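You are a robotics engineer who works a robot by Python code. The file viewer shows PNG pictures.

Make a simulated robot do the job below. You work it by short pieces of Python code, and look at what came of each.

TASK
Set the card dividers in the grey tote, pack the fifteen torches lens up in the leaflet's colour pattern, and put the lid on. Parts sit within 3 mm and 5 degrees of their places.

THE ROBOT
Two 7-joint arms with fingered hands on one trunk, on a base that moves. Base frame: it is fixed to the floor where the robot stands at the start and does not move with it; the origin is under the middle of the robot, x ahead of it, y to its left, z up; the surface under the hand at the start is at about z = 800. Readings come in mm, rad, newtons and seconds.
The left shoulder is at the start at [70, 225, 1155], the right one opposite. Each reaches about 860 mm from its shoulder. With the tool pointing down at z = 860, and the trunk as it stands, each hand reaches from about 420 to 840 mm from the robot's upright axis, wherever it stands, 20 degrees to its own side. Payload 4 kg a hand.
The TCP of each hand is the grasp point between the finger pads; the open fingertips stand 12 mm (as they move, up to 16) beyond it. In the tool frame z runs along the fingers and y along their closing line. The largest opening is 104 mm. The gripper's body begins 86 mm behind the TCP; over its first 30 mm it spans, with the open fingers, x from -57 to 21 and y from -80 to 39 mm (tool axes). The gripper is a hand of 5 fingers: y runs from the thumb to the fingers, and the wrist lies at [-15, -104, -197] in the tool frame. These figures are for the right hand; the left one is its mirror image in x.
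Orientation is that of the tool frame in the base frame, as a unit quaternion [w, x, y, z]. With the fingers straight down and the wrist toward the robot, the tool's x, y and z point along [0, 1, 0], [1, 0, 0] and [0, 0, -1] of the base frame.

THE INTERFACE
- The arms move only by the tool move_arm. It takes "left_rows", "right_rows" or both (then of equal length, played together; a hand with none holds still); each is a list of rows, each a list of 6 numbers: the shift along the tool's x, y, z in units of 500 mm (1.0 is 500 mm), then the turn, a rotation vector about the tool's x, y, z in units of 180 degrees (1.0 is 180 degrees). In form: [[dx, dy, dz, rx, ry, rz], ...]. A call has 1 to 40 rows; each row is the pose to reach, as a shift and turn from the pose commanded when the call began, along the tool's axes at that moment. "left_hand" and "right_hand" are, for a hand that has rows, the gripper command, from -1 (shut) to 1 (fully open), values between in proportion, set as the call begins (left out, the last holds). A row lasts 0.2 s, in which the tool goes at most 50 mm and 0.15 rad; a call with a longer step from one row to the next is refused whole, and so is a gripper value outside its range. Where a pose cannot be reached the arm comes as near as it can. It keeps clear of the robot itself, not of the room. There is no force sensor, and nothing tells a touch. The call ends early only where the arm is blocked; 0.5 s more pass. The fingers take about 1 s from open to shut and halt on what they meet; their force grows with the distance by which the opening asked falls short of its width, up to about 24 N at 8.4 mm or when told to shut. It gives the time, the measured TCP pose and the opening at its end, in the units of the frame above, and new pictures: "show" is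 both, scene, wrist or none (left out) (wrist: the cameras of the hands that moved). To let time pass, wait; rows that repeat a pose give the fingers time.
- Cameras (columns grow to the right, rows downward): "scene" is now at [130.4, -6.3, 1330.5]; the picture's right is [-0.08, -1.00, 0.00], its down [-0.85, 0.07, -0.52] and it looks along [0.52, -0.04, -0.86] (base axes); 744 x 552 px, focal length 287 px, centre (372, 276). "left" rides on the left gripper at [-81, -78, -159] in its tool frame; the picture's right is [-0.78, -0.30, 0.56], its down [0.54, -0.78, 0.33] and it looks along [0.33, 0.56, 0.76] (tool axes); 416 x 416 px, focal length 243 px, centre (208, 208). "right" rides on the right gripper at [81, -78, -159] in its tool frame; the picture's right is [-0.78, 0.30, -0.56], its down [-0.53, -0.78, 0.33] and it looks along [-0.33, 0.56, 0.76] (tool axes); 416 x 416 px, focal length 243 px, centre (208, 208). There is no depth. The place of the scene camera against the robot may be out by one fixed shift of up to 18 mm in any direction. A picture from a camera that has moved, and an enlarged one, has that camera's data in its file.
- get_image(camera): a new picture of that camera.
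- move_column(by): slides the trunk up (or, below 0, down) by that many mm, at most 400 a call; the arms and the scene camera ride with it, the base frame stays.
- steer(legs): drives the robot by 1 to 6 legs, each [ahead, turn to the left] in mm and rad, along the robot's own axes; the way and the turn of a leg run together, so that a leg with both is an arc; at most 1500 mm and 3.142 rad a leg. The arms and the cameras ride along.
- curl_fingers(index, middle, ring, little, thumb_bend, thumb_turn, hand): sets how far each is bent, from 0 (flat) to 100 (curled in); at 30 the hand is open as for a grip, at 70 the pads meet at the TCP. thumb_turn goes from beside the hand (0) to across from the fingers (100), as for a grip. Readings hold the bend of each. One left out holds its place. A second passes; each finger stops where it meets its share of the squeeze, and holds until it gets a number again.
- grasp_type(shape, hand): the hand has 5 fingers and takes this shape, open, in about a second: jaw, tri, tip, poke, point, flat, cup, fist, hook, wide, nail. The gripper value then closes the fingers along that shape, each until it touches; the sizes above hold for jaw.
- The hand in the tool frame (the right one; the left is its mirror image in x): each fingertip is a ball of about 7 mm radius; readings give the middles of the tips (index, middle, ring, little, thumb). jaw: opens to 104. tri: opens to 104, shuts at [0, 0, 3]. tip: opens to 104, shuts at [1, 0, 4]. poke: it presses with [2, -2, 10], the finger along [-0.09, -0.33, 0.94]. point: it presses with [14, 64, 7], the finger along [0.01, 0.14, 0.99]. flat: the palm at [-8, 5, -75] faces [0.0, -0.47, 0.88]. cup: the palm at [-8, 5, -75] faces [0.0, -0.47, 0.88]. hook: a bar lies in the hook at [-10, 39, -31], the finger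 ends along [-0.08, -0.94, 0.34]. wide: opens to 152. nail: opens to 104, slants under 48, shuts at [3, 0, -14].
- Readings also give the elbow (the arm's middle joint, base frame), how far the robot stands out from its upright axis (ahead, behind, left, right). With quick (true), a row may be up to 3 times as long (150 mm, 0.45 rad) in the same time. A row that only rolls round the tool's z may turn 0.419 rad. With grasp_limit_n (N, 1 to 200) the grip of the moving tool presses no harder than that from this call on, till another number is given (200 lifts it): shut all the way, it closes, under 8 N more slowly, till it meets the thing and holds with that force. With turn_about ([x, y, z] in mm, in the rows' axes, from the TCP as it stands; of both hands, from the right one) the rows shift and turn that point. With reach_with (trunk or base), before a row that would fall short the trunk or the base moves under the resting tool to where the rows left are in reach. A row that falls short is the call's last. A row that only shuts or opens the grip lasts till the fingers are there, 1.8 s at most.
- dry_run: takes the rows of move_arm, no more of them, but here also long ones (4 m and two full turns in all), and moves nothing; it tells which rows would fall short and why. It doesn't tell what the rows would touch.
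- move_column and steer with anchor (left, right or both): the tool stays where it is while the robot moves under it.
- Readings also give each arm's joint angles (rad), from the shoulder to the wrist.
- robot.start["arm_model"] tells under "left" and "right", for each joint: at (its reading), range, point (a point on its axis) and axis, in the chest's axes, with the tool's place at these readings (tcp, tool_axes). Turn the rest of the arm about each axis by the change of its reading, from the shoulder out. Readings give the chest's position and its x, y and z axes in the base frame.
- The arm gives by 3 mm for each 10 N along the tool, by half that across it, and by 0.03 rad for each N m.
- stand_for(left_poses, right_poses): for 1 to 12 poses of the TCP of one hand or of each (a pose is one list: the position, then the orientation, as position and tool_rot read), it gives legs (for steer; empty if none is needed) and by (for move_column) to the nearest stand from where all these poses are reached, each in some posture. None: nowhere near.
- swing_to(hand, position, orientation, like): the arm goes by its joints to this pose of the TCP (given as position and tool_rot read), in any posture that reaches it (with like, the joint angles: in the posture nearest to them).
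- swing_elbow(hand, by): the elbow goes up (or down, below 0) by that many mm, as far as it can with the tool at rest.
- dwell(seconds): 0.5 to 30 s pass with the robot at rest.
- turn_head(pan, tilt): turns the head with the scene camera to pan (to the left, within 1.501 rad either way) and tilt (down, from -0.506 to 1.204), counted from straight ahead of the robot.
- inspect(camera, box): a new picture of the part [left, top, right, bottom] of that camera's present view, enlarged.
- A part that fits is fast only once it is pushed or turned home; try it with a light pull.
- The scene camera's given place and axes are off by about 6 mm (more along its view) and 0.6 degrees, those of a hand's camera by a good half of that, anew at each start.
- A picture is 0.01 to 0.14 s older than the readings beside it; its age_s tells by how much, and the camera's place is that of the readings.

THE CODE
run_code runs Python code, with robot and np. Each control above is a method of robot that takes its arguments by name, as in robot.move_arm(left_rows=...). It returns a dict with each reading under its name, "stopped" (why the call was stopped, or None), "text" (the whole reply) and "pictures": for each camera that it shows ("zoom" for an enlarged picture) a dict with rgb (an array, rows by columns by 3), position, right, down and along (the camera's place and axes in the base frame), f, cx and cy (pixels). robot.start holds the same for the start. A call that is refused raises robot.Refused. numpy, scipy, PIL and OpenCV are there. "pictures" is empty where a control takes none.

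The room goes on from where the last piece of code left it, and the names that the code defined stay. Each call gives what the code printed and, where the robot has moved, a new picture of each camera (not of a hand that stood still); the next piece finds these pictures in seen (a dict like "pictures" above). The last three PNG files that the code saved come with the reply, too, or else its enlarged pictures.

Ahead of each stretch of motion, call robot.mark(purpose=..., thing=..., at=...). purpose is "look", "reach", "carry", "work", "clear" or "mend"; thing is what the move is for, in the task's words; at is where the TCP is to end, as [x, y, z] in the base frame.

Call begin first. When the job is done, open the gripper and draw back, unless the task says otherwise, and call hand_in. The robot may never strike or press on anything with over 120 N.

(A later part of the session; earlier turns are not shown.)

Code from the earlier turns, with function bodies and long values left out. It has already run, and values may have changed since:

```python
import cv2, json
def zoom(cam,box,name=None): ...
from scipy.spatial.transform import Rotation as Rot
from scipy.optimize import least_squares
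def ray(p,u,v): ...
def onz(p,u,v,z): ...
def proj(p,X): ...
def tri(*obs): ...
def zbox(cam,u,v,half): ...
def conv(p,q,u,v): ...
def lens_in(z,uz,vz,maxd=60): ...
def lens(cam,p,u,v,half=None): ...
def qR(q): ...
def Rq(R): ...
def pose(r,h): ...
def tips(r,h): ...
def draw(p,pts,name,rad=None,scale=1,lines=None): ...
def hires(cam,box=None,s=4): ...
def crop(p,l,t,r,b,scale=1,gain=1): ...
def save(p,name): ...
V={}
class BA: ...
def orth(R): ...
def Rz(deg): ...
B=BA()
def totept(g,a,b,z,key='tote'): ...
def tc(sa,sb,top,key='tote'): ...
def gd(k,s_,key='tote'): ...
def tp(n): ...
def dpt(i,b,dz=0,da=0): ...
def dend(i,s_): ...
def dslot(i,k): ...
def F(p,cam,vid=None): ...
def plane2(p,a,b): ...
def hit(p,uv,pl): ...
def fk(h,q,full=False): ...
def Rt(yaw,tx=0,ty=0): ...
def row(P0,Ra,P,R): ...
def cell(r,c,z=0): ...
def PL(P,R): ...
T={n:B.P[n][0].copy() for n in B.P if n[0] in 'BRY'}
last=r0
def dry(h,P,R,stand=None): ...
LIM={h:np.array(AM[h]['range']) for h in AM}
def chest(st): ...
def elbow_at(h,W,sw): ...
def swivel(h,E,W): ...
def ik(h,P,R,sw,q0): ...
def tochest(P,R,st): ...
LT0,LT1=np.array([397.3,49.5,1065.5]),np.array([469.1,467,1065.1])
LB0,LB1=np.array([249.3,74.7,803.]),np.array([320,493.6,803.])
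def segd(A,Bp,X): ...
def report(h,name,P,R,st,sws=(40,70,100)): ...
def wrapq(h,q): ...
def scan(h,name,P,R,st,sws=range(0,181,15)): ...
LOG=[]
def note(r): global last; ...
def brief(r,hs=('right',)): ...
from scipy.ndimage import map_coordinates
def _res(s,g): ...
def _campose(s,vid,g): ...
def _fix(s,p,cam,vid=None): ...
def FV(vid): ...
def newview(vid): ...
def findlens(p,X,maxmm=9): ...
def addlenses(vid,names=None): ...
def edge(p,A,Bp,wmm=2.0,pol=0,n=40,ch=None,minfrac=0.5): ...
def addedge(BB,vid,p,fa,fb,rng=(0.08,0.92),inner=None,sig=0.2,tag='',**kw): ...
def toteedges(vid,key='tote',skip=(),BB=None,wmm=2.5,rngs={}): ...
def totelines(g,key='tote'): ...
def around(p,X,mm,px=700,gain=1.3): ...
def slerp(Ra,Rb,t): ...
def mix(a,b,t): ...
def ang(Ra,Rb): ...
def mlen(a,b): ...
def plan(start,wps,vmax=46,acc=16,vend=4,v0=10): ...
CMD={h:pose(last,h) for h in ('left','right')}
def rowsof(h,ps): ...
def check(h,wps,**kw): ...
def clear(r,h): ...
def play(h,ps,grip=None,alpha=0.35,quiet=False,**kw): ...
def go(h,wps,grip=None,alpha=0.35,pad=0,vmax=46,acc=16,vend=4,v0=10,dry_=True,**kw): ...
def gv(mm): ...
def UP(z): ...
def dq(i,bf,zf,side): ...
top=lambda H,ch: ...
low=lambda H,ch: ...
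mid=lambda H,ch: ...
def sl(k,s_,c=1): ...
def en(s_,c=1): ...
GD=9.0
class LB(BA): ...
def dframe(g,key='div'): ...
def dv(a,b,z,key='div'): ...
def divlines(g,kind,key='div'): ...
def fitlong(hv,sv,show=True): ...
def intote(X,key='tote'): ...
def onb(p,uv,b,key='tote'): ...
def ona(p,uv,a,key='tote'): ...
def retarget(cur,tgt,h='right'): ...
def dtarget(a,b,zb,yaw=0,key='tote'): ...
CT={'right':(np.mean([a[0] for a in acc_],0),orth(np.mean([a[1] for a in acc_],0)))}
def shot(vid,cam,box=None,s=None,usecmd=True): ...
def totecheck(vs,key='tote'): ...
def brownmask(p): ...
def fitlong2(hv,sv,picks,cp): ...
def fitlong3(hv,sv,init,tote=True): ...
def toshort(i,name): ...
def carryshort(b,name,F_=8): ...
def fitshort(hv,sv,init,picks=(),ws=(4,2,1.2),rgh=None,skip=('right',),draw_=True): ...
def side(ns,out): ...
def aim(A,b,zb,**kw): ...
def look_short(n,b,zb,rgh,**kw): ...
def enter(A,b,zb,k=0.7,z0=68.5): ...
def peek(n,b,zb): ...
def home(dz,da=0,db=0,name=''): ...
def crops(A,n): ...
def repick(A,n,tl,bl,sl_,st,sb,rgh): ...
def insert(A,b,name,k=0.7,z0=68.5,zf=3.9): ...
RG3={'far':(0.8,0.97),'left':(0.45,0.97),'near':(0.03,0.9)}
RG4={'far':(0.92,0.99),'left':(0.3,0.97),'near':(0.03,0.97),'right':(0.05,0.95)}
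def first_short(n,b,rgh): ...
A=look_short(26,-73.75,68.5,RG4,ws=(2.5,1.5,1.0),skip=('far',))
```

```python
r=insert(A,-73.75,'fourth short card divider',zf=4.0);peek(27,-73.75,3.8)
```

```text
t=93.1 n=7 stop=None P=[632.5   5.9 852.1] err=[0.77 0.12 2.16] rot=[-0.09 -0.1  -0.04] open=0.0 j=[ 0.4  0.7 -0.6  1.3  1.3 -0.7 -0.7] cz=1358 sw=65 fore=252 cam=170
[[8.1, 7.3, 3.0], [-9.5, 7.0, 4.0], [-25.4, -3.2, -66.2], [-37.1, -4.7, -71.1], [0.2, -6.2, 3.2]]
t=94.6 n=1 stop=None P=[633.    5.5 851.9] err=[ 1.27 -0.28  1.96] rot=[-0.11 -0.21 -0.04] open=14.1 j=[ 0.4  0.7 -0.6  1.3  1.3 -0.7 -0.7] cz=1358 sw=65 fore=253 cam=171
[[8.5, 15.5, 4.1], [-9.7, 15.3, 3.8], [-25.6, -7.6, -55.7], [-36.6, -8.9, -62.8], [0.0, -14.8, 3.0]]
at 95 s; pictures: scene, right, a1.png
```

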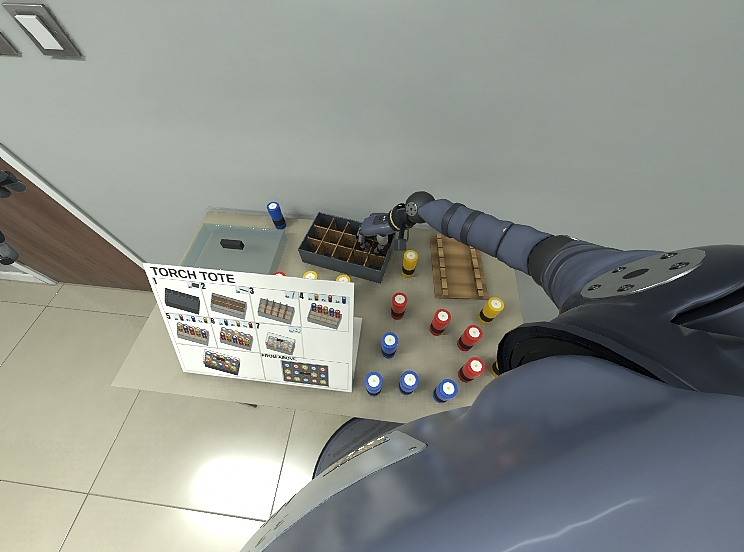

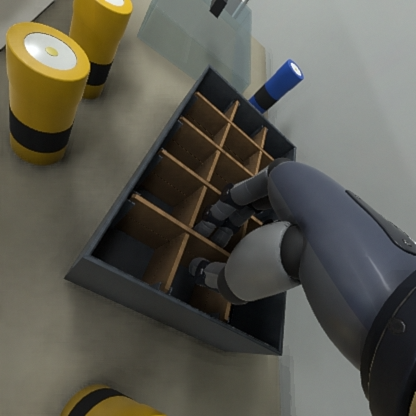

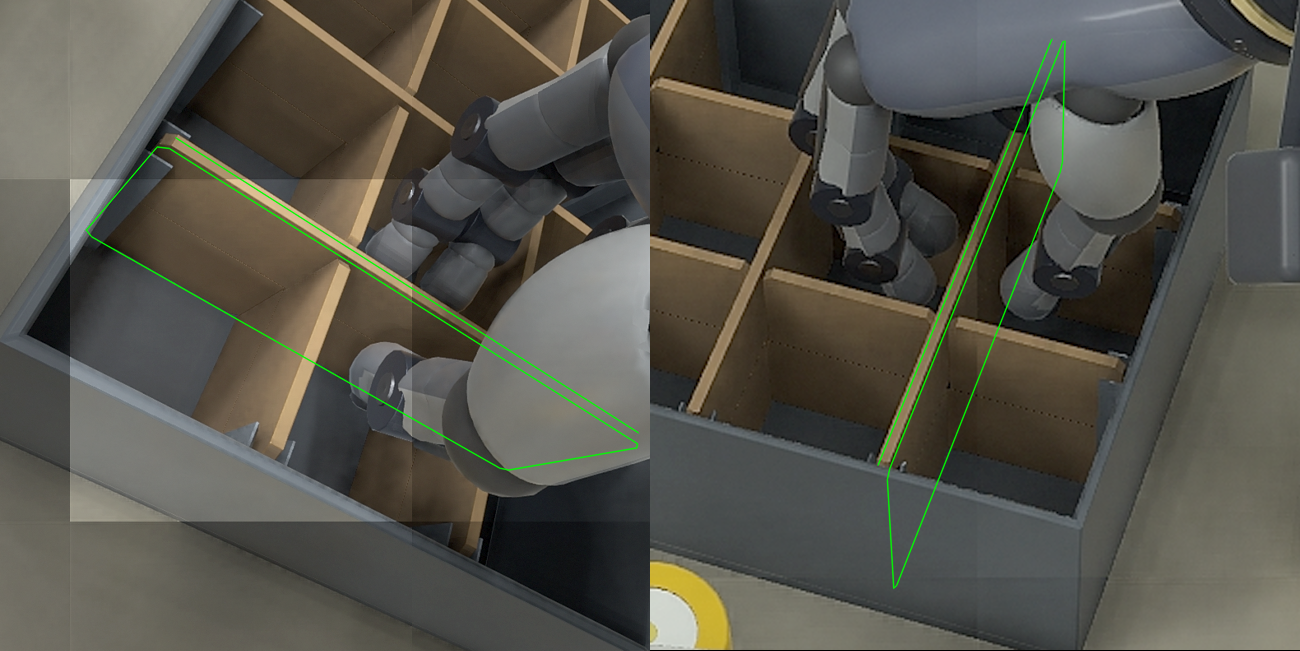

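```python
for v in ('r22','r25'):
    newview(v);B.P['v_'+v][2]=np.array([.7]*3+[1.8]*3);addlenses(v,['B5','R5','Y4','Y5','Y1'])
toteedges('r22',skip=('right',),rngs=RG3,wmm=2.0);toteedges('r25',skip=('far',),rngs=RG4,wmm=2.0)
B.solve();B.show('c_right','zt','tote','tdim','ht','B5','R5','Y4','Y5');g=B.g()
T={n:B.P[n][0].copy() for n in T}
def circ(C,r,R=np.eye(3),n=48): return [C+R@np.array([r*np.cos(a),r*np.sin(a),0]) for a in np.linspace(0,2*np.pi,n+1)]
def segs(pts): return list(zip(pts[:-1],pts[1:]))
for i,(v,n) in enumerate([('r25','Y5'),('r14','B5')]):
    X=tp(n)(g);c_=around(FV(v),X-UP(40),52,800,1.3)
    ls=sum([segs(circ(X-UP(z),r_))[::2] for z,r_ in [(0,11),(0,18.7),(55,17),(76,17),(91.7,17)]],[])
    draw(c_,[],f't{i}',lines=ls)
side(['t0','t1'],'a1')
def simq(h,q,ps,r=None):
    r=r or last;c=np.array(r['chest position']);Rc=orth(np.array(r['chest axes']).T);q=np.array(q,float);out=[]
    prev=fk(h,q)
    for P,R in ps:
        tg=(Rc.T@(P-c),Rc.T@R)
        for t in (0.33,0.66,1,1):
            Pt_,Rt_=mix(prev,tg,t);p,r_,pts,ax=fk(h,q,True)
            e=np.r_[(Pt_-p)/1000,Rot.from_matrix(Rt_@r_.T).as_rotvec()*0.3];J=np.vstack([np.cross(ax,p-pts).T/1000,ax.T*0.3])
            q=q+J.T@np.linalg.solve(J@J.T+1e-6*np.eye(6),e)
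        prev=tg;_,_,pts,_=fk(h,q,True);out.append((q.copy(),c+pts@Rc.T,np.degrees(swivel(h,pts[3],pts[5]))))
    return out
mv=[x for x in LOG if x['t']>14]
for a,b in zip(mv[:-1],mv[1:]):
    pa,pb=pose(a,'right'),pose(b,'right')
    if mlen(pa,pb)>200:
        ps=plan(pa,[(pa[0]+UP(100),pa[1],40),(pb[0]+UP(60),pb[1],40),pb]);o=simq('right',a['right_joint angles'],ps,a)
        print(clear(a,'right').split()[0],'->',clear(b,'right').split()[0],'sim',round(o[-1][2]))
```

```text
r22 B5:[-1.6, 0.5]
r25 B5:[-0.7, 0.1] R5:[-0.7, -1.1] Y4:[-0.5, -0.9] Y5:[-0.3, -0.9]
r22 far:1.3,1.5(40) near:1.7,0.2(16) left:-0.3,-0.4(40)
r25 near:0.2,-0.3(38) left:-0.2,-0.5(40) right:-0.2,-0.6(39)
rms 0.3906148965750443
  out r3 c1(1065, 801) [2.83 1.45]
c_right [-2.21, 1.86, -0.24, 0.26, -1.44, 2.08] +- [0.41, 0.44, 0.51, 1.25, 1.09, 1.21]
zt [800.31] +- [0.72]
tote [659.77, 74.55, -21.15] +- [0.44, 0.31, 0.08]
tdim [153.29, 251.38, 65.98] +- [0.27, 0.36, 0.42]
ht [91.81] +- [0.38]
B5 [783.66, 301.8] +- [0.73, 0.57]
R5 [524.65, 255.37] +- [0.57, 0.54]
Y4 [521.77, 172.23] +- [0.49, 0.46]
Y5 [505.22, 86.23] +- [0.43, 0.41]
sw=51 -> sw=23 sim 23
sw=25 -> sw=59 sim 63
sw=59 -> sw=24 sim 24
sw=54 -> sw=111 sim 111
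sw=111 -> sw=63 sim 63
sw=60 -> sw=112 sim 106
sw=112 -> sw=59 sim 62
sw=59 -> sw=109 sim 94
sw=109 -> sw=61 sim 140
sw=59 -> sw=89 sim 83
sw=89 -> sw=66 sim 67
at 95 s; pictures: a1.png
```

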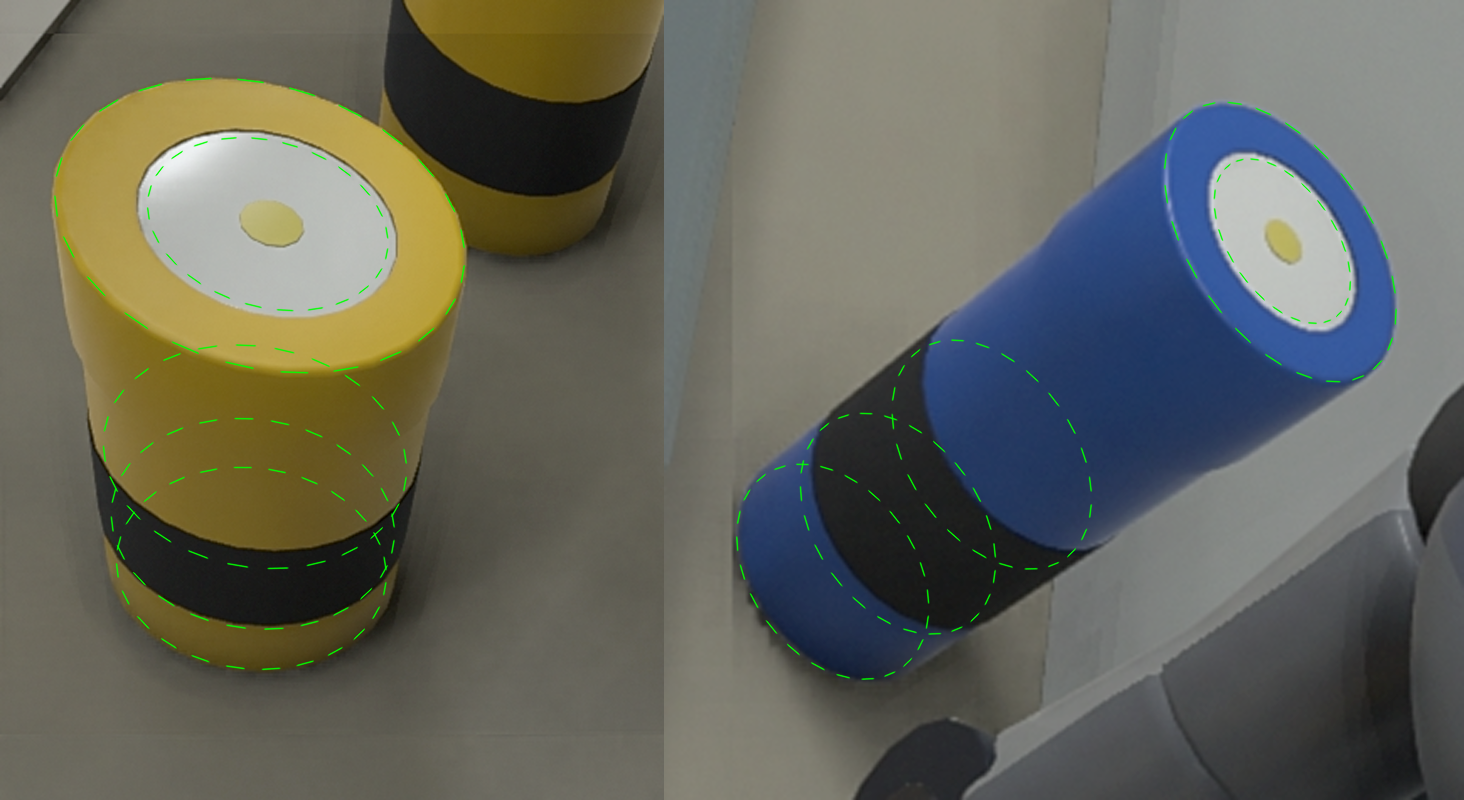

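```python
CH={'R':[1,-0.5,-0.5],'Y':[0.5,0.5,-1],'B':[-0.7,-0.3,1]}
TP=np.array([18.2,47.,71.,11.9])
def tR(x): return Rot.from_rotvec(np.radians([x[3],x[4],0])).as_matrix()
def tpts(x,tp_,feat,angs):
    r_,z={'b1':(tp_[0],tp_[1]),'b2':(tp_[0],tp_[2]),'lens':(tp_[3],0.0)}[feat]
    return x[:3]+np.c_[r_*np.cos(angs),r_*np.sin(angs),-z*np.ones(len(angs))]@tR(x).T
def tedges(p,x,col,tp_,w,feats=('b1','b2','lens')):
    out=[];u,v=proj(p,x[:3]-UP(40));k=p['f']/((x[:3]-p['position'])@p['along']);H,W=p['rgb'].shape[:2]
    l,t=max(int(u-75*k),0),max(int(v-75*k),0);sub=p['rgb'][t:max(int(v+75*k),0),l:max(int(u+75*k),0)].astype(np.float32)
    if min(sub.shape[:2])<10: return out
    sub=cv2.GaussianBlur(sub,(0,0),1.0);chroma=sub@np.array(CH[col],np.float32);white=sub.min(2);val=sub.max(2)
    for feat in feats:
        angs=np.linspace(0,2*np.pi,72,endpoint=False);X=tpts(x,tp_,feat,angs);U=proj(p,X);Tn=proj(p,tpts(x,tp_,feat,angs+.01))-U
        nrm=np.c_[np.cos(angs),np.sin(angs),0*angs]@tR(x).T;vd=p['position']-X;vd/=np.linalg.norm(vd,axis=1)[:,None]
        ax=tR(x)[:,2];hv=vd-np.outer(vd@ax,ax);hv/=np.linalg.norm(hv,axis=1)[:,None]
        for i in range(72):
            if feat!='lens' and nrm[i]@hv[i]<0.3: continue
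            n=np.array([-Tn[i,1],Tn[i,0]]);n/=np.linalg.norm(n)
            ref=proj(p,X[i]+(nrm[i] if feat=='lens' else ax*(1 if feat=='b1' else -1)))-U[i]   # toward the coloured side
            if ref@n<0: n=-n
            ww=max(w*k,4);off=np.arange(-ww,ww+.01,0.25);cu,cv_=U[i,0]+off*n[0]-.5-l,U[i,1]+off*n[1]-.5-t
            if cu.min()<0 or cv_.min()<0 or cu.max()>sub.shape[1]-1 or cv_.max()>sub.shape[0]-1: continue
            pc=map_coordinates(chroma,[cv_,cu],order=1);pr=-map_coordinates(white,[cv_,cu],order=1) if feat=='lens' else pc
            gr=pr[6:]-pr[:-6];j=np.argmax(gr)
            if j<3 or j>len(gr)-4 or gr[j]<6: continue
            ja,jb=max(j+3-12,0),min(j+3+12,len(off)-1);pv=map_coordinates(val,[cv_[[ja,jb]],cu[[ja,jb]]],order=1)
            if pc[jb]<0.3*pv[1]: continue
            if feat=='lens' and pv[0]<100: continue
            if feat!='lens' and (pv[0]>0.62*pv[1] or pv[0]>70): continue
            l_,r_=max(j-5,0),j+6;wt=np.clip(gr[l_:r_]-0.6*gr[j],0,None);o=(off[3:-3][l_:r_]*wt).sum()/wt.sum()
            out.append((feat,angs[i],U[i]+o*n,n,k))
    return out
def tres(p,x,tp_,E):
    r=[]
    for f_ in ('b1','b2','lens'):
        e=[a for a in E if a[0]==f_]
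        if e: r.append(((proj(p,tpts(x,tp_,f_,np.array([a[1] for a in e])))-np.array([a[2] for a in e]))*np.array([a[3] for a in e])).sum(1)/e[0][4])
    return np.concatenate(r) if r else np.zeros(0)
data=[(FV(v),n) for v,n in [('r25','Y5'),('r25','Y4'),('r14','B5'),('r5','Y1'),('s2','B4'),('s2','R1'),('s2','Y1'),('s0','R3'),('l0','R5')]]
for w in (3,1.5):
    Es=[tedges(p,np.r_[tp(n)(g),0,0],n[0],TP,w) for p,n in data]
    def f_(z): return np.concatenate([tres(p,np.r_[tp(n)(g)+np.r_[z[4+2*i:6+2*i],0],0,0],z[:4],E) for i,((p,n),E) in enumerate(zip(data,Es))]+[z[4:]*0.3])
    s_=least_squares(f_,np.r_[TP,np.zeros(2*len(data))],loss='soft_l1',f_scale=0.2);TP=s_.x[:4];print(TP,[len(E) for E in Es],np.std(s_.fun),s_.x[4:])
def tfit(ps,col,x0,sig=(3,3,1.5,4,4),ws=(3.5,2,1.2)):
    x=np.array(x0,float)
    for w in ws:
        Es=[tedges(p,x,col,TP,w) for p in ps]
        def f_(x): return np.concatenate([tres(p,x,TP,E)/(0.35 if p['cam']!='scene' else 1.0) for p,E in zip(ps,Es)]+[(x-x0)/np.array(sig)])
        s_=least_squares(f_,x,loss='soft_l1',f_scale=1.0);x=s_.x
    cnt=[[sum(a[0]==f for a in E) for f in ('lens','b1','b2')] for E in Es]
    return x,cnt,np.sqrt(np.mean(s_.fun**2))
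for p,n in data: x,c,e=tfit([p],n[0],np.r_[tp(n)(g),0,0]);print(n,p['cam'],x-np.r_[tp(n)(g),0,0],c,round(e,2))
```

```text
[18.   46.78 71.98 11.83] [124, 126, 123, 127, 114, 126, 127, 126, 124] 0.06429962613052077 [ 0.02 -0.14 -0.   -0.19 -0.05 -0.14 -0.01  0.1  -0.1   0.02 -0.05  0.03 -0.04  0.02 -0.04  0.05 -0.07 -0.05]
[18.   46.77 71.98 11.83] [124, 126, 123, 128, 115, 127, 128, 126, 124] 0.06393372864428558 [ 0.02 -0.14 -0.01 -0.19 -0.05 -0.14 -0.01  0.1  -0.1   0.02 -0.05  0.02 -0.04  0.02 -0.04  0.05 -0.07 -0.05]
Y5 right [-0.03  0.11 -0.31 -0.18 -0.05] [[72, 26, 26]] 0.09
Y4 right [-0.03  0.29 -0.4  -0.24 -0.05] [[72, 28, 28]] 0.13
B5 right [-0.19 -0.25  0.12 -0.03 -0.11] [[72, 27, 25]] 0.21
Y1 right [-0.21 -0.67 -0.56  0.25 -0.09] [[72, 28, 28]] 0.17
B4 scene [-0.13  0.02  0.1   0.03 -0.02] [[72, 19, 24]] 0.05
R1 scene [-0.08  0.02  0.04  0.03 -0.05] [[72, 28, 26]] 0.04
Y1 scene [ 0.06 -0.01 -0.18 -0.01 -0.04] [[72, 28, 28]] 0.07
R3 scene [ 0.01 -0.02 -0.1   0.06  0.02] [[72, 27, 27]] 0.05
R5 left [-0.33 -0.54  1.26  0.08 -0.08] [[72, 26, 26]] 0.14
at 95 s; pictures: none, as the robot has not moved
```

```python
from scipy.spatial import cKDTree
LEAFD=np.array([(LT0*(1-s)+LT1*s)*(1-t)+(LB0*(1-s)+LB1*s)*t for s in np.linspace(0,1,85) for t in np.linspace(0,1,61)])
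# gussets behind the leaflet (triangles down to the base plate)
for s in (0.06,0.5,0.94):
    a_=LT0*(1-s)+LT1*s;b_=LB0*(1-s)+LB1*s;c_=np.array([a_[0]+15,a_[1]-3,803])
    LEAFD=np.vstack([LEAFD,[a_*(1-u)+c_*u for u in np.linspace(0,1,50)]])
LK=cKDTree(LEAFD)
def spheres(h,op,shape='tip'):
    hw=op/2
    S=[(1,hw+7,5,7),(1,hw+17,-8,9.5),(2,hw*0.6+35,-28,10),(5,28,-75,13),(0,-hw-8,3,8.5),(0,-hw-13,-18,10),(0,-hw*0.6-27,-47,13),(0,-35,-85,22),
       (-12,18,-45,22),(-34,15,-50,22),(-15,0,-100,38),(-15,-40,-125,40),(-15,-71,-153,41),(-15,-104,-197,43),(85,-84,-168,24),(45,-82,-160,16)]
    S=np.array(S,float)
    if h=='left': S[:,0]*=-1
    return S
ZT=g['zt'][0];HT=91.8;FLOOR=3.8
STAND={n:np.r_[T[n],ZT+HT] for n in T}
def cyl(X,rad,C,R_=18.7,H=92):
    dr=np.linalg.norm(X[:,:2]-C[:2],axis=1)-R_;dz=np.maximum(X[:,2]-C[2],C[2]-H-X[:,2])
    return (np.where((dr>0)&(dz>0),np.hypot(dr,dz),np.maximum(dr,dz))-rad).min()
def evalpath(h,q0,ps,op,hold=None,skip=(),stand=None,r=None,start=None):
    stand=stand or STAND;o=simq(h,q0,ps,r);S=spheres(h,op);m=dict(leaf=1e3,arm=1e3,wall=1e3,torch=1e3,held=1e3,jm=9.);who=''
    dense=[];prev=start or ps[0]
    for p in ps: dense+=[mix(prev,p,t) for t in (0.25,0.5,0.75,1)];prev=p
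    for P,R in dense:
        X=P+S[:,:3]@R.T;m['leaf']=min(m['leaf'],(LK.query(X)[0]-S[:,3]).min());m['wall']=min(m['wall'],((785+0.1725*X[:,1]-X[:,0])*0.985-S[:,3]).min())
        for n,C in stand.items():
            if n in skip: continue
            d=cyl(X,S[:,3],C)
            if d<m['torch']: m['torch']=d;who=n
        if hold is not None:
            Y=P+np.outer(np.linspace(0,-HT,10)+hold,[0,0,1]);m['leaf']=min(m['leaf'],LK.query(Y)[0].min()-19)
            for n,C in stand.items():
                if n not in skip: m['held']=min(m['held'],max(np.linalg.norm(P[:2]-C[:2])-37.4,Y[-1,2]-C[2]))
    for q,pts,sw in o:
        X=np.array([pts[3]+(pts[5]-pts[3])*t for t in np.linspace(0,1,16)]+[pts[1]+(pts[3]-pts[1])*t for t in np.linspace(0.3,1,8)]);rad=np.r_[np.linspace(48,42,16),[55]*8]
        m['arm']=min(m['arm'],(LK.query(X)[0]-rad).min());mg=np.minimum(q-LIM[h][:,0],LIM[h][:,1]-q)
        if mg.min()<m['jm']: m['jm']=mg.min();jj=mg.argmin()+1
    return o[-1][0],f"n={len(ps)} leaf={m['leaf']:.0f} arm={m['arm']:.0f} wall={m['wall']:.0f} torch={m['torch']:.0f}({who}) "+(f"held={m['held']:.0f} " if hold is not None else '')+f"j{jj}:{m['jm']:.2f} sw={o[-1][2]:.0f}",m
TG=10.0 # TCP below the torch's top
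def cellp(r_,c,key='tote'): return totept(B.g(),(1-r_)*49.3,(2-c)*49.2,FLOOR+HT,key)
def needvia(A_,B_):
    if (A_[0]-420)*(B_[0]-420)>0: return None
    t=(400-A_[0])/(B_[0]-A_[0]);y=A_[1]+t*(B_[1]-A_[1])
    return np.array([385,-62.]) if y>-50 else None
def reach_wps(cur,C,yaw):
    P,R=cur;Rg=Rt(yaw);zc=ZT+HT+48;G=C-UP(TG);w=[(P+UP(16),R,0,20),(np.r_[P[:2],zc+8],R,28)];v=needvia(P,G)
    if v is not None:
        f=np.linalg.norm(v-P[:2])/(np.linalg.norm(v-P[:2])+np.linalg.norm(v-G[:2]));w.append((np.r_[v,zc+25],slerp(R,Rg,min(1,f*1.2)),70))
    return w+[(np.r_[G[:2],zc],Rg,30),(G+UP(22),Rg),(G,Rg,0,15)]
def carry_wps(cur,C,yaw,hover=None):
    P,R=cur;Rg=Rt(yaw);zc=ZT+FLOOR+2*HT-TG+30;G=C-UP(TG);w=[(P+UP(12),R,0,14),(np.r_[P[:2],zc+6],R,38)];v=needvia(P,G)
    if v is not None:
        f=np.linalg.norm(v-P[:2])/(np.linalg.norm(v-P[:2])+np.linalg.norm(v-G[:2]));w.append((np.r_[v,zc+6],slerp(R,Rg,f*0.8),70))
    return w+[(np.r_[G[:2],zc+4],Rg,26),(G+UP(HOV if hover is None else hover),Rg)]
HOV=72.
tyaw=g['tote'][2];PY=tyaw+45
def simseq(seq,cur,q,r=None):
    st=dict(STAND)
    for n,yaw,(r_,c),py in seq:
        ps=plan(cur,reach_wps(cur,st[n],yaw),vend=3);q,s1,_=evalpath('right',q,ps,56,skip=[n]+[k for k in st if np.linalg.norm(st[k][:2]-cur[0][:2])<5],stand=st,start=cur,r=r);cur=ps[-1]
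        ps=plan(cur,carry_wps(cur,cellp(r_,c),py,0));q,s2,_=evalpath('right',q,ps,44,hold=TG,skip=[n],stand=st,start=cur,r=r);cur=ps[-1];st[n]=cellp(r_,c)
        print(f'{n}({yaw})->c{r_}{c}: {s1} || {s2}')
SEQ=[('R1',50,(0,4),PY),('B4',24,(0,3),PY),('Y1',24,(0,2),PY),('R5',120,(0,1),PY),('B1',5,(0,0),PY),
     ('Y4',120,(1,0),PY),('B2',45,(1,1),PY),('R2',24,(1,2),PY),('Y5',115,(1,3),PY),('B3',75,(1,4),PY),
     ('R3',50,(2,0),PY),('Y2',30,(2,1),PY),('R4',70,(2,3),PY),('Y3',60,(2,4),PY)]
simseq(SEQ,CMD['right'],last['right_joint angles'])
```

```text
R1(50)->c04: n=11 leaf=93 arm=153 wall=94 torch=42(Y1) j4:0.30 sw=78 || n=14 leaf=88 arm=154 wall=54 torch=50(R2) held=38 j4:0.14 sw=57
B4(24)->c03: n=14 leaf=50 arm=139 wall=54 torch=27(B2) j4:0.01 sw=34 || n=17 leaf=46 arm=149 wall=44 torch=8(R1) held=10 j4:-0.15 sw=48
Y1(24)->c02: n=9 leaf=99 arm=166 wall=44 torch=8(R1) j4:0.56 sw=66 || n=13 leaf=99 arm=142 wall=34 torch=8(B4) held=9 j4:0.43 sw=45
R5(120)->c01: n=18 leaf=55 arm=54 wall=34 torch=8(B4) j2:0.54 sw=45 || n=21 leaf=55 arm=60 wall=25 torch=8(Y1) held=12 j2:0.56 sw=46
B1(5)->c00: n=18 leaf=27 arm=85 wall=25 torch=8(Y1) j4:0.01 sw=-5 || n=22 leaf=28 arm=95 wall=15 torch=8(R5) held=10 j4:-0.15 sw=36
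Y4(120)->c10: n=18 leaf=56 arm=87 wall=15 torch=8(R5) j2:0.64 sw=48 || n=21 leaf=59 arm=76 wall=63 torch=8(B1) held=12 j6:0.61 sw=39
B2(45)->c11: n=18 leaf=36 arm=81 wall=63 torch=9(B1) j4:-0.05 sw=35 || n=20 leaf=64 arm=94 wall=73 torch=2(B1) held=12 j4:-0.26 sw=42
R2(24)->c12: n=15 leaf=34 arm=98 wall=73 torch=-3(B1) j4:0.12 sw=100 || n=17 leaf=100 arm=135 wall=83 torch=2(R5) held=12 j1:-0.48 sw=134
Y5(115)->c13: n=17 leaf=66 arm=132 wall=83 torch=-3(R5) j1:-0.44 sw=139 || n=20 leaf=68 arm=132 wall=92 torch=2(Y1) held=12 j1:-0.42 sw=139
B3(75)->c14: n=16 leaf=46 arm=128 wall=92 torch=-3(Y1) j1:-0.88 sw=-160 || n=18 leaf=91 arm=143 wall=102 torch=2(B4) held=12 j1:-0.82 sw=154
R3(50)->c20: n=13 leaf=81 arm=146 wall=102 torch=-3(B4) j1:-0.24 sw=171 || n=20 leaf=84 arm=100 wall=112 torch=8(Y4) held=12 j2:-0.75 sw=-178
Y2(30)->c21: n=17 leaf=44 arm=98 wall=112 torch=9(Y4) j2:-0.73 sw=-175 || n=19 leaf=75 arm=94 wall=121 torch=2(Y4) held=12 j2:-0.71 sw=-175
R4(70)->c23: n=17 leaf=24 arm=82 wall=121 torch=-3(Y4) j1:-0.73 sw=-112 || n=18 leaf=55 arm=83 wall=141 torch=2(R2) held=12 j2:-0.70 sw=-165
Y3(60)->c24: n=16 leaf=40 arm=87 wall=141 torch=-3(R2) j1:-0.94 sw=-89 || n=18 leaf=46 arm=90 wall=150 torch=2(Y5) held=12 j7:-0.94 sw=-144
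at 95 s; pictures: none, as the robot has not moved
```

```python
TG=6.0
P,R=CMD['right'];C=STAND['R1']
robot.mark(purpose='reach',thing='red torch',at=[float(x) for x in C-UP(TG)])
w=[(P+UP(20),R,0,22),(np.r_[P[:2],950],R,45),(C+UP(62),Rt(40),30),(C+UP(36),Rt(40))]
print(evalpath('right',last['right_joint angles'],plan(CMD['right'],w),20,start=CMD['right'])[1])
r=go('right',w)
r=note(robot.grasp_type(shape='tip',hand='right'));brief(r)
shot('r28','right',[104,104,312,416]);shot('s28','scene',[248,184,496,368])
x,c,e=tfit([FV('r28')],'R',np.r_[C,0,0]);print(x-np.r_[C,0,0],c,e)
A=totecheck(['s28']);ps=A.fix(V['s28'],'scene','s28')
cT=around(ps,totept(g,0,0,50),150,1000,1.5)
draw(cT,[],'a1',lines=[(totept(g,a,-118,58.8),totept(g,a,118,58.8)) for a in (24.6,-24.6)]+[(totept(g,-70,b,58.8),totept(g,70,b,58.8)) for b in (73.75,24.6,-24.6,-73.75)])
```

```text
n=10 leaf=86 arm=152 wall=94 torch=24(R1) j4:0.23 sw=74
t=97.1 n=10 stop=None P=[442.8 -56.1 928.8] err=[-1.54 -1.53  0.69] rot=[0.   0.   0.31] open=13.9 j=[-0.3  1.  -0.4  2.3  0.3 -0.9  0.7] cz=1358 sw=75 fore=196 cam=117
t=98.0 stop=None chest=[0.6, -0.9, 1357.5] base=[0.4, -2.9, 0.5]
 right P=[443.0, -56.1, 928.7] q=[0.0, 0.42, 0.907, 0.0] open=102.3 tip bend=[32.0, 91.0, 95.0, 96.0, 33.0, 97.0]
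  j=[-0.311, 1.007, -0.367, 2.26, 0.293, -0.925, 0.721] elbow=[270.5, -425.2, 1176.7]
  tips=[[1.5, 56.9, 3.8], [-9.7, -2.9, -44.8], [-25.4, -6.9, -54.6], [-36.4, -9.0, -62.2], [-0.6, -58.9, 1.8]]
[-0.3   0.65  0.52 -0.05 -0.1 ] [[72, 25, 25]] 0.10800528116290514
s28 far:0.0,0.1(40) near:0.1,0.1(37) left:0.0,-0.0(40) right:-0.1,0.0(31)
s28 far:-0.0,0.0(40) near:0.0,-0.0(40) left:0.0,-0.0(40) right:-0.0,0.0(31)
tote shift [-0.1   0.01 -0.01]
at 98 s; pictures: scene, right, a1.png
```

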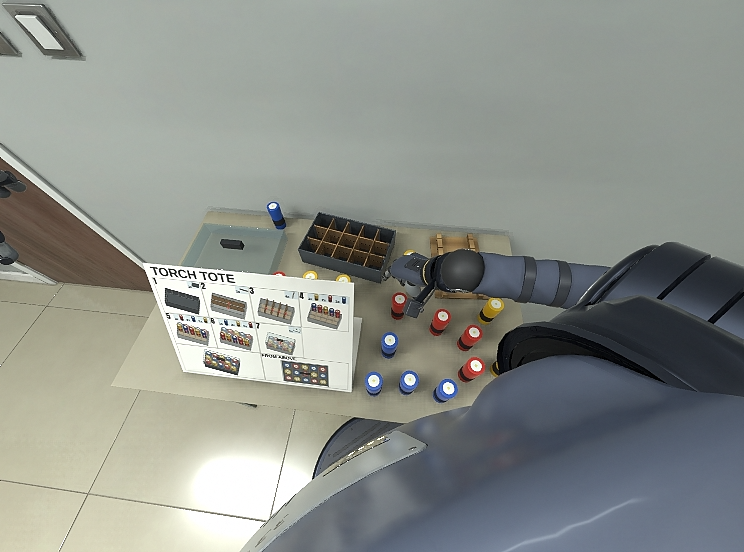

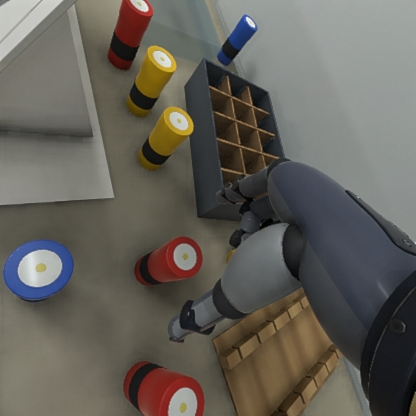

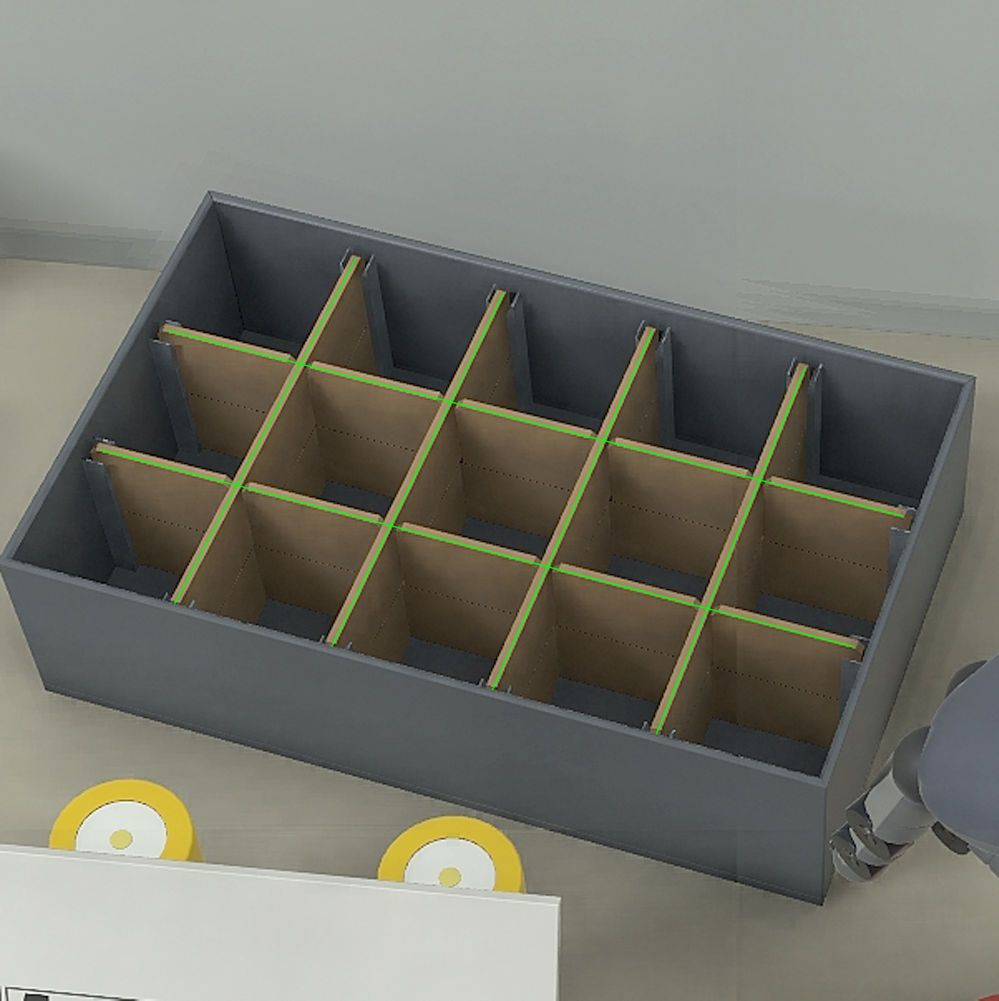

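```python
def tcp_of(vid):
    p=V[vid];h=p['cam'];R=np.array([p['right'],p['down'],p['along']]).T@CT[h][1].T;return p['position']-R@CT[h][0],R
def intool(vid,x):
    P,R=tcp_of(vid);return (x[:3]-P)@R,(-tR(x)[:,2])@R
G=C-UP(TG)-Rt(40)@[0.5,-0.5,0]
r=go('right',[(G,Rt(40))],grip=gv(54),vmax=16,acc=10,vend=3);brief(r)
shot('r29','right',[104,104,312,416]);shot('s29','scene',[372,230,496,368])
x,c,e=tfit([FV('r29')],'R',np.r_[C,0,0]);print(x-np.r_[C,0,0],c,e,intool('r29',x))
def showtorch(vids,x,name='a1',px=600,h='right'):
    for i,v in enumerate(vids):
        p=FV(v) if isinstance(v,str) else v
        c_=around(p,x[:3]-tR(x)[:,2]*25,62,px,1.3);R=tR(x)
        draw(c_,tips(last,h)[[0,4]],f't{i}',7,lines=sum([segs(circ(x[:3]-R[:,2]*z,r_,R))[::2] for z,r_ in [(0,11.8),(46.8,18),(72,18)]],[]))
    side([f't{i}' for i in range(len(vids))],name)
showtorch(['r29','s29'],x)
```

```text
t=99.3 n=4 stop=None P=[446.1 -55.8 885.4] err=[ 1.05 -1.17 -0.71] rot=[ 0.1  -0.05 -0.05] open=50.3 j=[-0.3  0.9 -0.4  2.1  0.2 -0.8  0.7] cz=1358 sw=72 fore=186 cam=107
t=99.3 stop=None chest=[0.6, -0.8, 1357.5] base=[0.5, -2.9, 0.5]
 right P=[446.1, -55.8, 885.4] q=[0.0, 0.423, 0.906, 0.001] open=50.3 tip bend=[52.0, 93.0, 95.0, 97.0, 49.0, 100.0]
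  j=[-0.305, 0.925, -0.415, 2.136, 0.225, -0.845, 0.691] elbow=[253.3, -411.6, 1153.0]
  tips=[[0.0, 30.0, 3.8], [-8.3, -4.5, -47.9], [-25.3, -7.1, -56.2], [-36.1, -7.8, -63.2], [0.6, -34.3, 2.5]]
[-0.13  1.04 -0.06 -0.   -0.04] [[55, 25, 25]] 0.11875117743792966 (array([ 1.99, -0.05, -6.29]), array([-0., -0.,  1.]))
at 99 s; pictures: scene, right, a1.png
```

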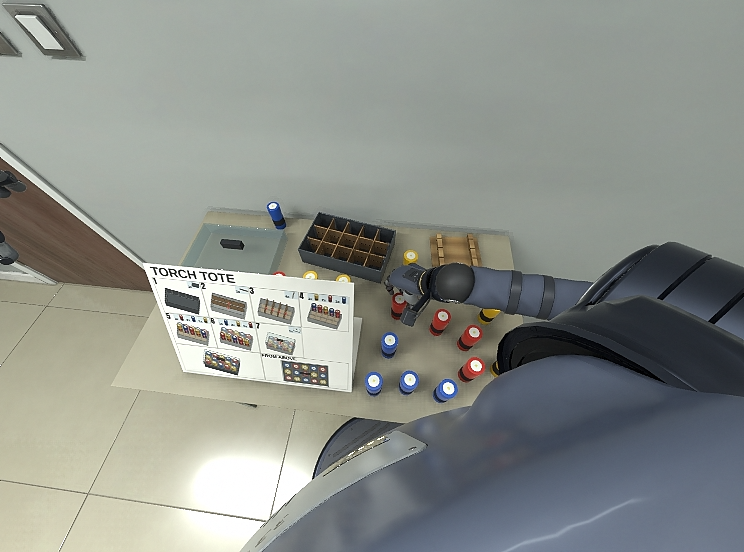

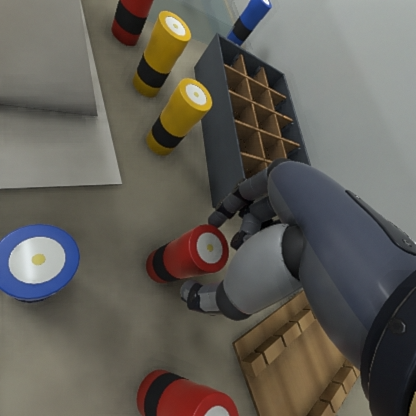

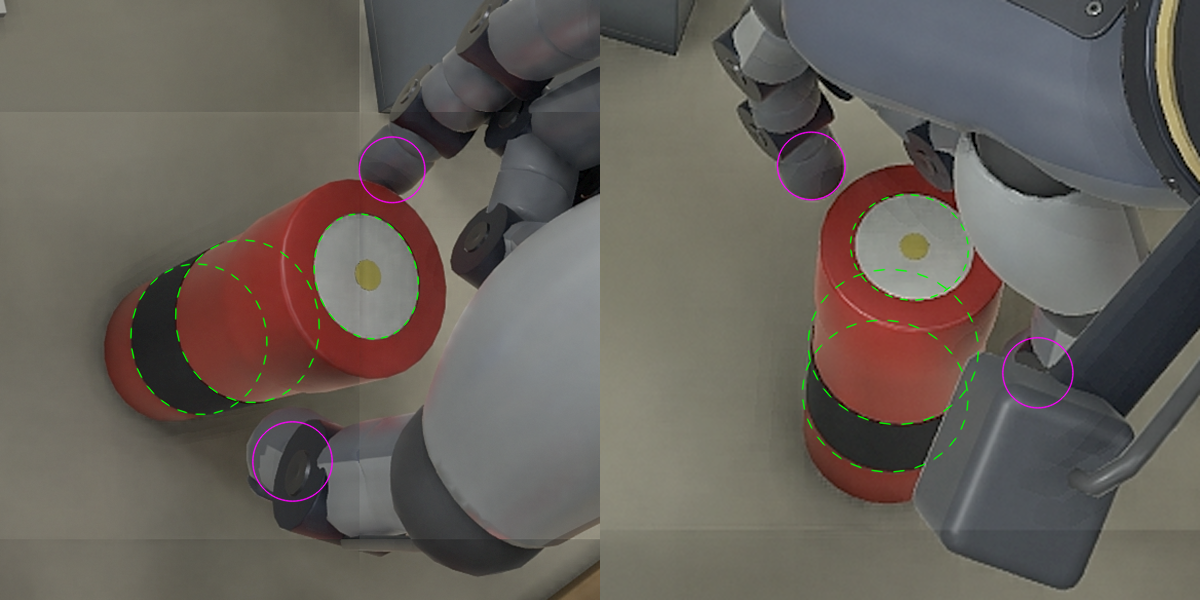

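```python
ca,cb=[around(FV(v),x[:3]-tR(x)[:,2]*25,62,600,1.3) for v in ('r29','s29')];P,R=tcp_of('r29')
for nm,a,b in [('DIP',(406,99),(155,122)),('PIP',(476,33),(133,66)),('midDIP',(477,241),(326,152))]:
    X,e=tri((ca,*a),(cb,*b));print(nm,(X-P)@R,e)
TG=8.5
P,R=CMD['right'];G=P+R@[1.6,1.2,2.2]
r=play('right',[(G,R)],quiet=True,alpha=0)
r=play('right',[(G,R)],grip=-1,grasp_limit_n=10);brief(r)
shot('r30','right',[104,104,312,416])
x,c,e=tfit([FV('r30')],'R',np.r_[C,0,0]);print(x-np.r_[C,0,0],c,e,intool('r30',x))
showtorch(['r30'],x)
```

```text
DIP [ 3.57 43.17 -1.83] [0.8 0.8]
PIP [  7.82  45.63 -28.17] [0.05 0.05]
midDIP [ -6.78   6.62 -26.07] [0.49 0.49]
t=101.1 n=1 stop=None P=[445.3 -53.6 883.8] err=[-0.01 -0.56  0.14] rot=[ 0.02 -0.14 -0.04] open=34.8 j=[-0.3  0.9 -0.4  2.1  0.2 -0.8  0.7] cz=1358 sw=72 fore=184 cam=105
t=101.1 stop=None chest=[0.8, -0.8, 1357.5] base=[0.5, -2.9, 0.5]
 right P=[445.3, -53.6, 883.8] q=[0.001, 0.423, 0.906, 0.001] open=34.8 tip bend=[58.0, 94.0, 96.0, 97.0, 56.0, 100.0]
  j=[-0.298, 0.915, -0.422, 2.129, 0.222, -0.845, 0.688] elbow=[255.9, -410.5, 1152.0]
  tips=[[0.2, 22.8, 4.3], [-8.7, -4.1, -48.8], [-25.4, -7.0, -57.3], [-35.4, -7.3, -63.7], [0.2, -24.9, 3.3]]
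[ 0.34  1.4   0.22 -0.42  0.56] [[28, 25, 25]] 0.11642900055346514 (array([ 0.86, -0.34, -8.77]), array([ 0.  , -0.01,  1.  ]))
at 101 s; pictures: scene, right, a1.png
```

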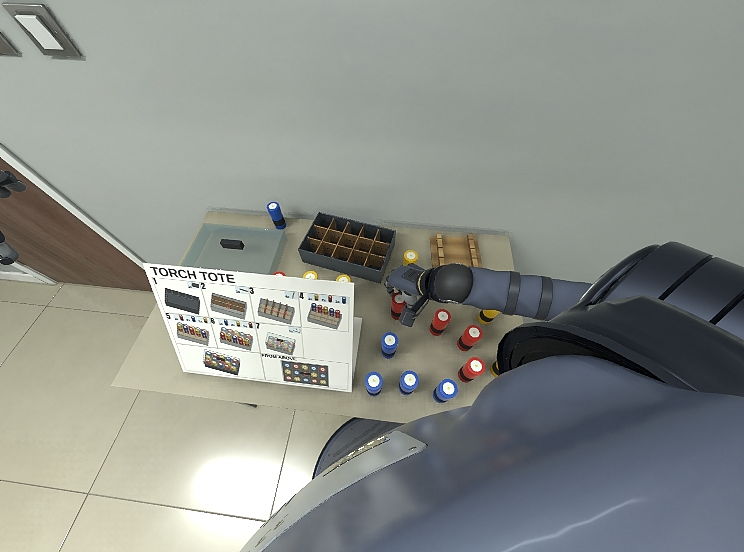

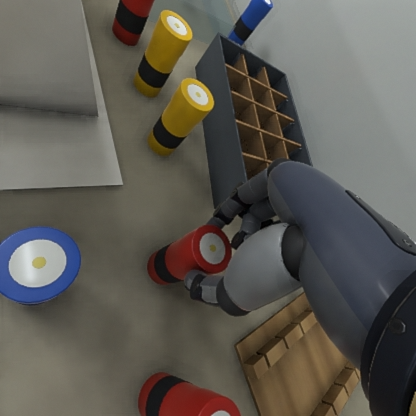

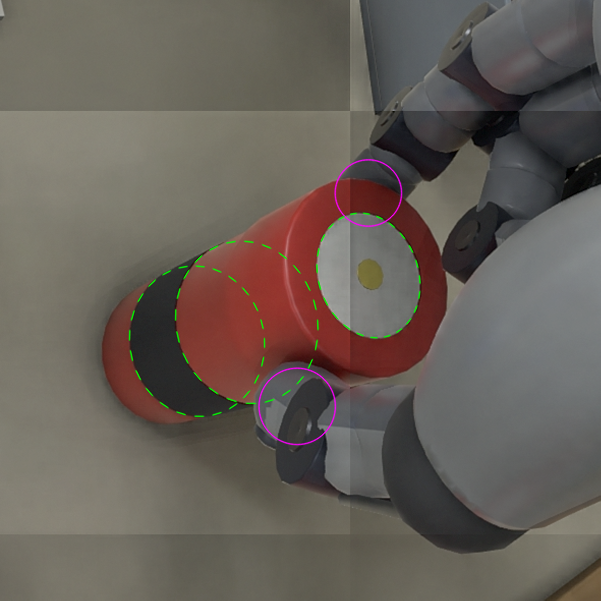

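```python
Cc=cellp(0,4)
robot.mark(purpose='carry',thing='red torch',at=[float(x) for x in Cc-UP(TG)])
P,R=CMD['right']
r=go('right',[(P+UP(20),R)],vmax=14,v0=4,acc=10,vend=6,alpha=0.2);print(r['right_fingertips'])
shot('r31','right',[104,104,312,416])
P,R=tcp_of('r31')
x,c,e=tfit([FV('r31')],'R',np.r_[P+R@[0.8,-0.4,-8.7],0,0]);print(x,c,e,intool('r31',x))
showtorch(['r31'],x,px=450)
```

```text
t=102.0 n=2 stop=None P=[445.  -53.9 903.9] err=[-0.3  -0.66  0.19] rot=[-0.04  0.06 -0.13] open=33.6 j=[-0.3  0.9 -0.4  2.2  0.2 -0.9  0.7] cz=1358 sw=72 fore=187 cam=108
[[0.3, 21.9, 4.4], [-8.6, -3.8, -56.7], [-24.5, -5.8, -64.0], [-36.1, -7.2, -69.1], [0.2, -24.9, 3.3]]
[444.21 -52.58 912.91  -0.49   0.83] [[24, 25, 25]] 0.10285037334805293 (array([ 1.08, -0.15, -8.76]), array([ 0.  , -0.02,  1.  ]))
at 102 s; pictures: scene, right, a1.png
```

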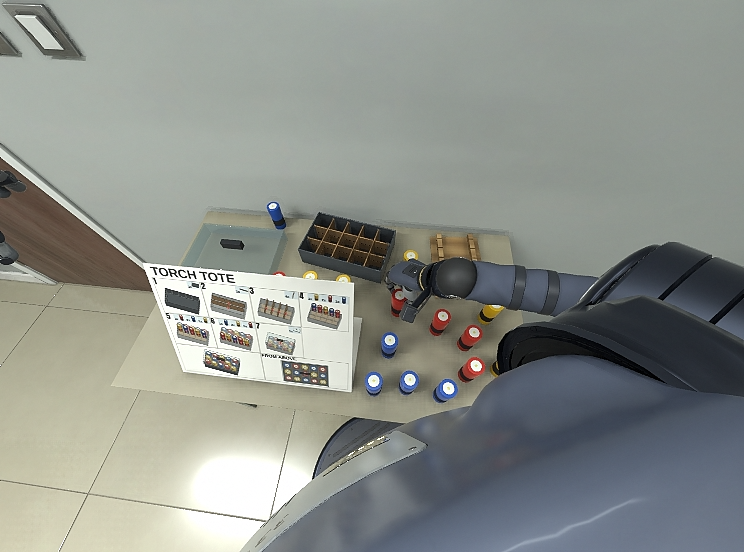

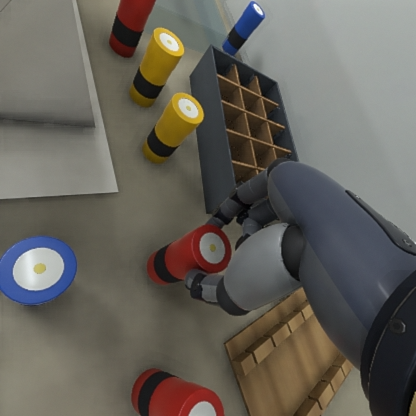

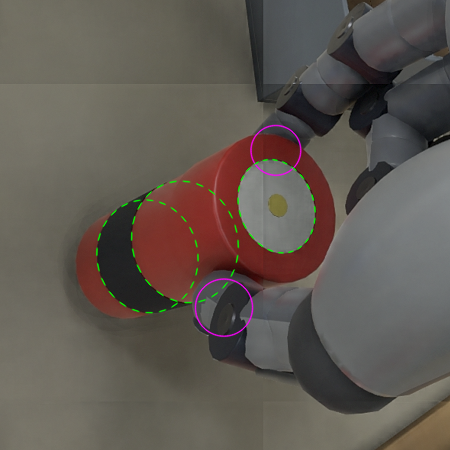

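```python
ZC=ZT+FLOOR+2*HT-TG+16
P,R=CMD['right'];G=Cc-UP(TG);HOV=68
w=[(np.r_[P[:2]+[15,0],ZC+4],R,40),(np.r_[G[:2],ZC+4],Rt(PY),24),(G+UP(HOV),Rt(PY))]
print(evalpath('right',last['right_joint angles'],plan(CMD['right'],w),36,hold=TG,skip=['R1'],start=CMD['right'])[1])
r=go('right',w,vmax=42,acc=12);print(r['right_fingertips'])
NV=[32]
def held(col,h='right',box=(0,104,312,416),x0t=(0.5,-0.4,-8.7),ws=(5,3,1.8,1.2)):
    vid=h[0]+str(NV[0]);NV[0]+=1;shot(vid,h,list(box));P,R=tcp_of(vid)
    x,c,e=tfit([FV(vid)],col,np.r_[P+R@np.array(x0t),0,0],ws=ws);a,b=intool(vid,x)
    print(f'{vid} intool={a} tilt={x[3:]} cnt={c[0]} e={e:.2f} top={intote(x[:3])} foot={intote(x[:3]-tR(x)[:,2]*HT)}');return vid,x
def gridlines(g,key='tote'): return [(totept(g,a,-118,58.8,key),totept(g,a,118,58.8,key)) for a in (24.6,-24.6)]+[(totept(g,-70,b,58.8,key),totept(g,70,b,58.8,key)) for b in (73.75,24.6,-24.6,-73.75)]
def showheld(vid,x,name='a1',px=700,mm=95):
    g=B.g();R=tR(x);c_=around(FV(vid),x[:3]-R[:,2]*50,mm,px,1.4)
    draw(c_,[],name,lines=sum([segs(circ(x[:3]-R[:,2]*z,r_,R))[::2] for z,r_ in [(0,11.8),(46.8,18),(72,18)]],[])+gridlines(g)+totelines(g)[4:])
vid,x=held('R');showheld(vid,x)
```

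```text
n=10 leaf=91 arm=148 wall=54 torch=63(R2) held=24 j4:0.17 sw=57
t=104.7 n=11 stop=None P=[670.4 -34.8 955.7] err=[0.15 0.21 0.29] rot=[-0.03  0.16  0.23] open=33.6 j=[ 0.4  0.8 -0.4  1.6  0.6 -1.1  0.5] cz=1358 sw=56 fore=246 cam=181
[[0.3, 21.9, 4.4], [-8.3, -3.1, -58.2], [-25.7, -5.0, -65.1], [-36.9, -4.2, -70.5], [0.2, -24.9, 3.3]]
r32 intool=[ 0.82 -0.01 -8.38] tilt=[-0.29  1.15] cnt=[71, 25, 25] e=0.12 top=[ 48.31 -97.42 163.49] foot=[ 46.76 -98.51  71.71]
at 105 s; pictures: scene, right, a1.png
```

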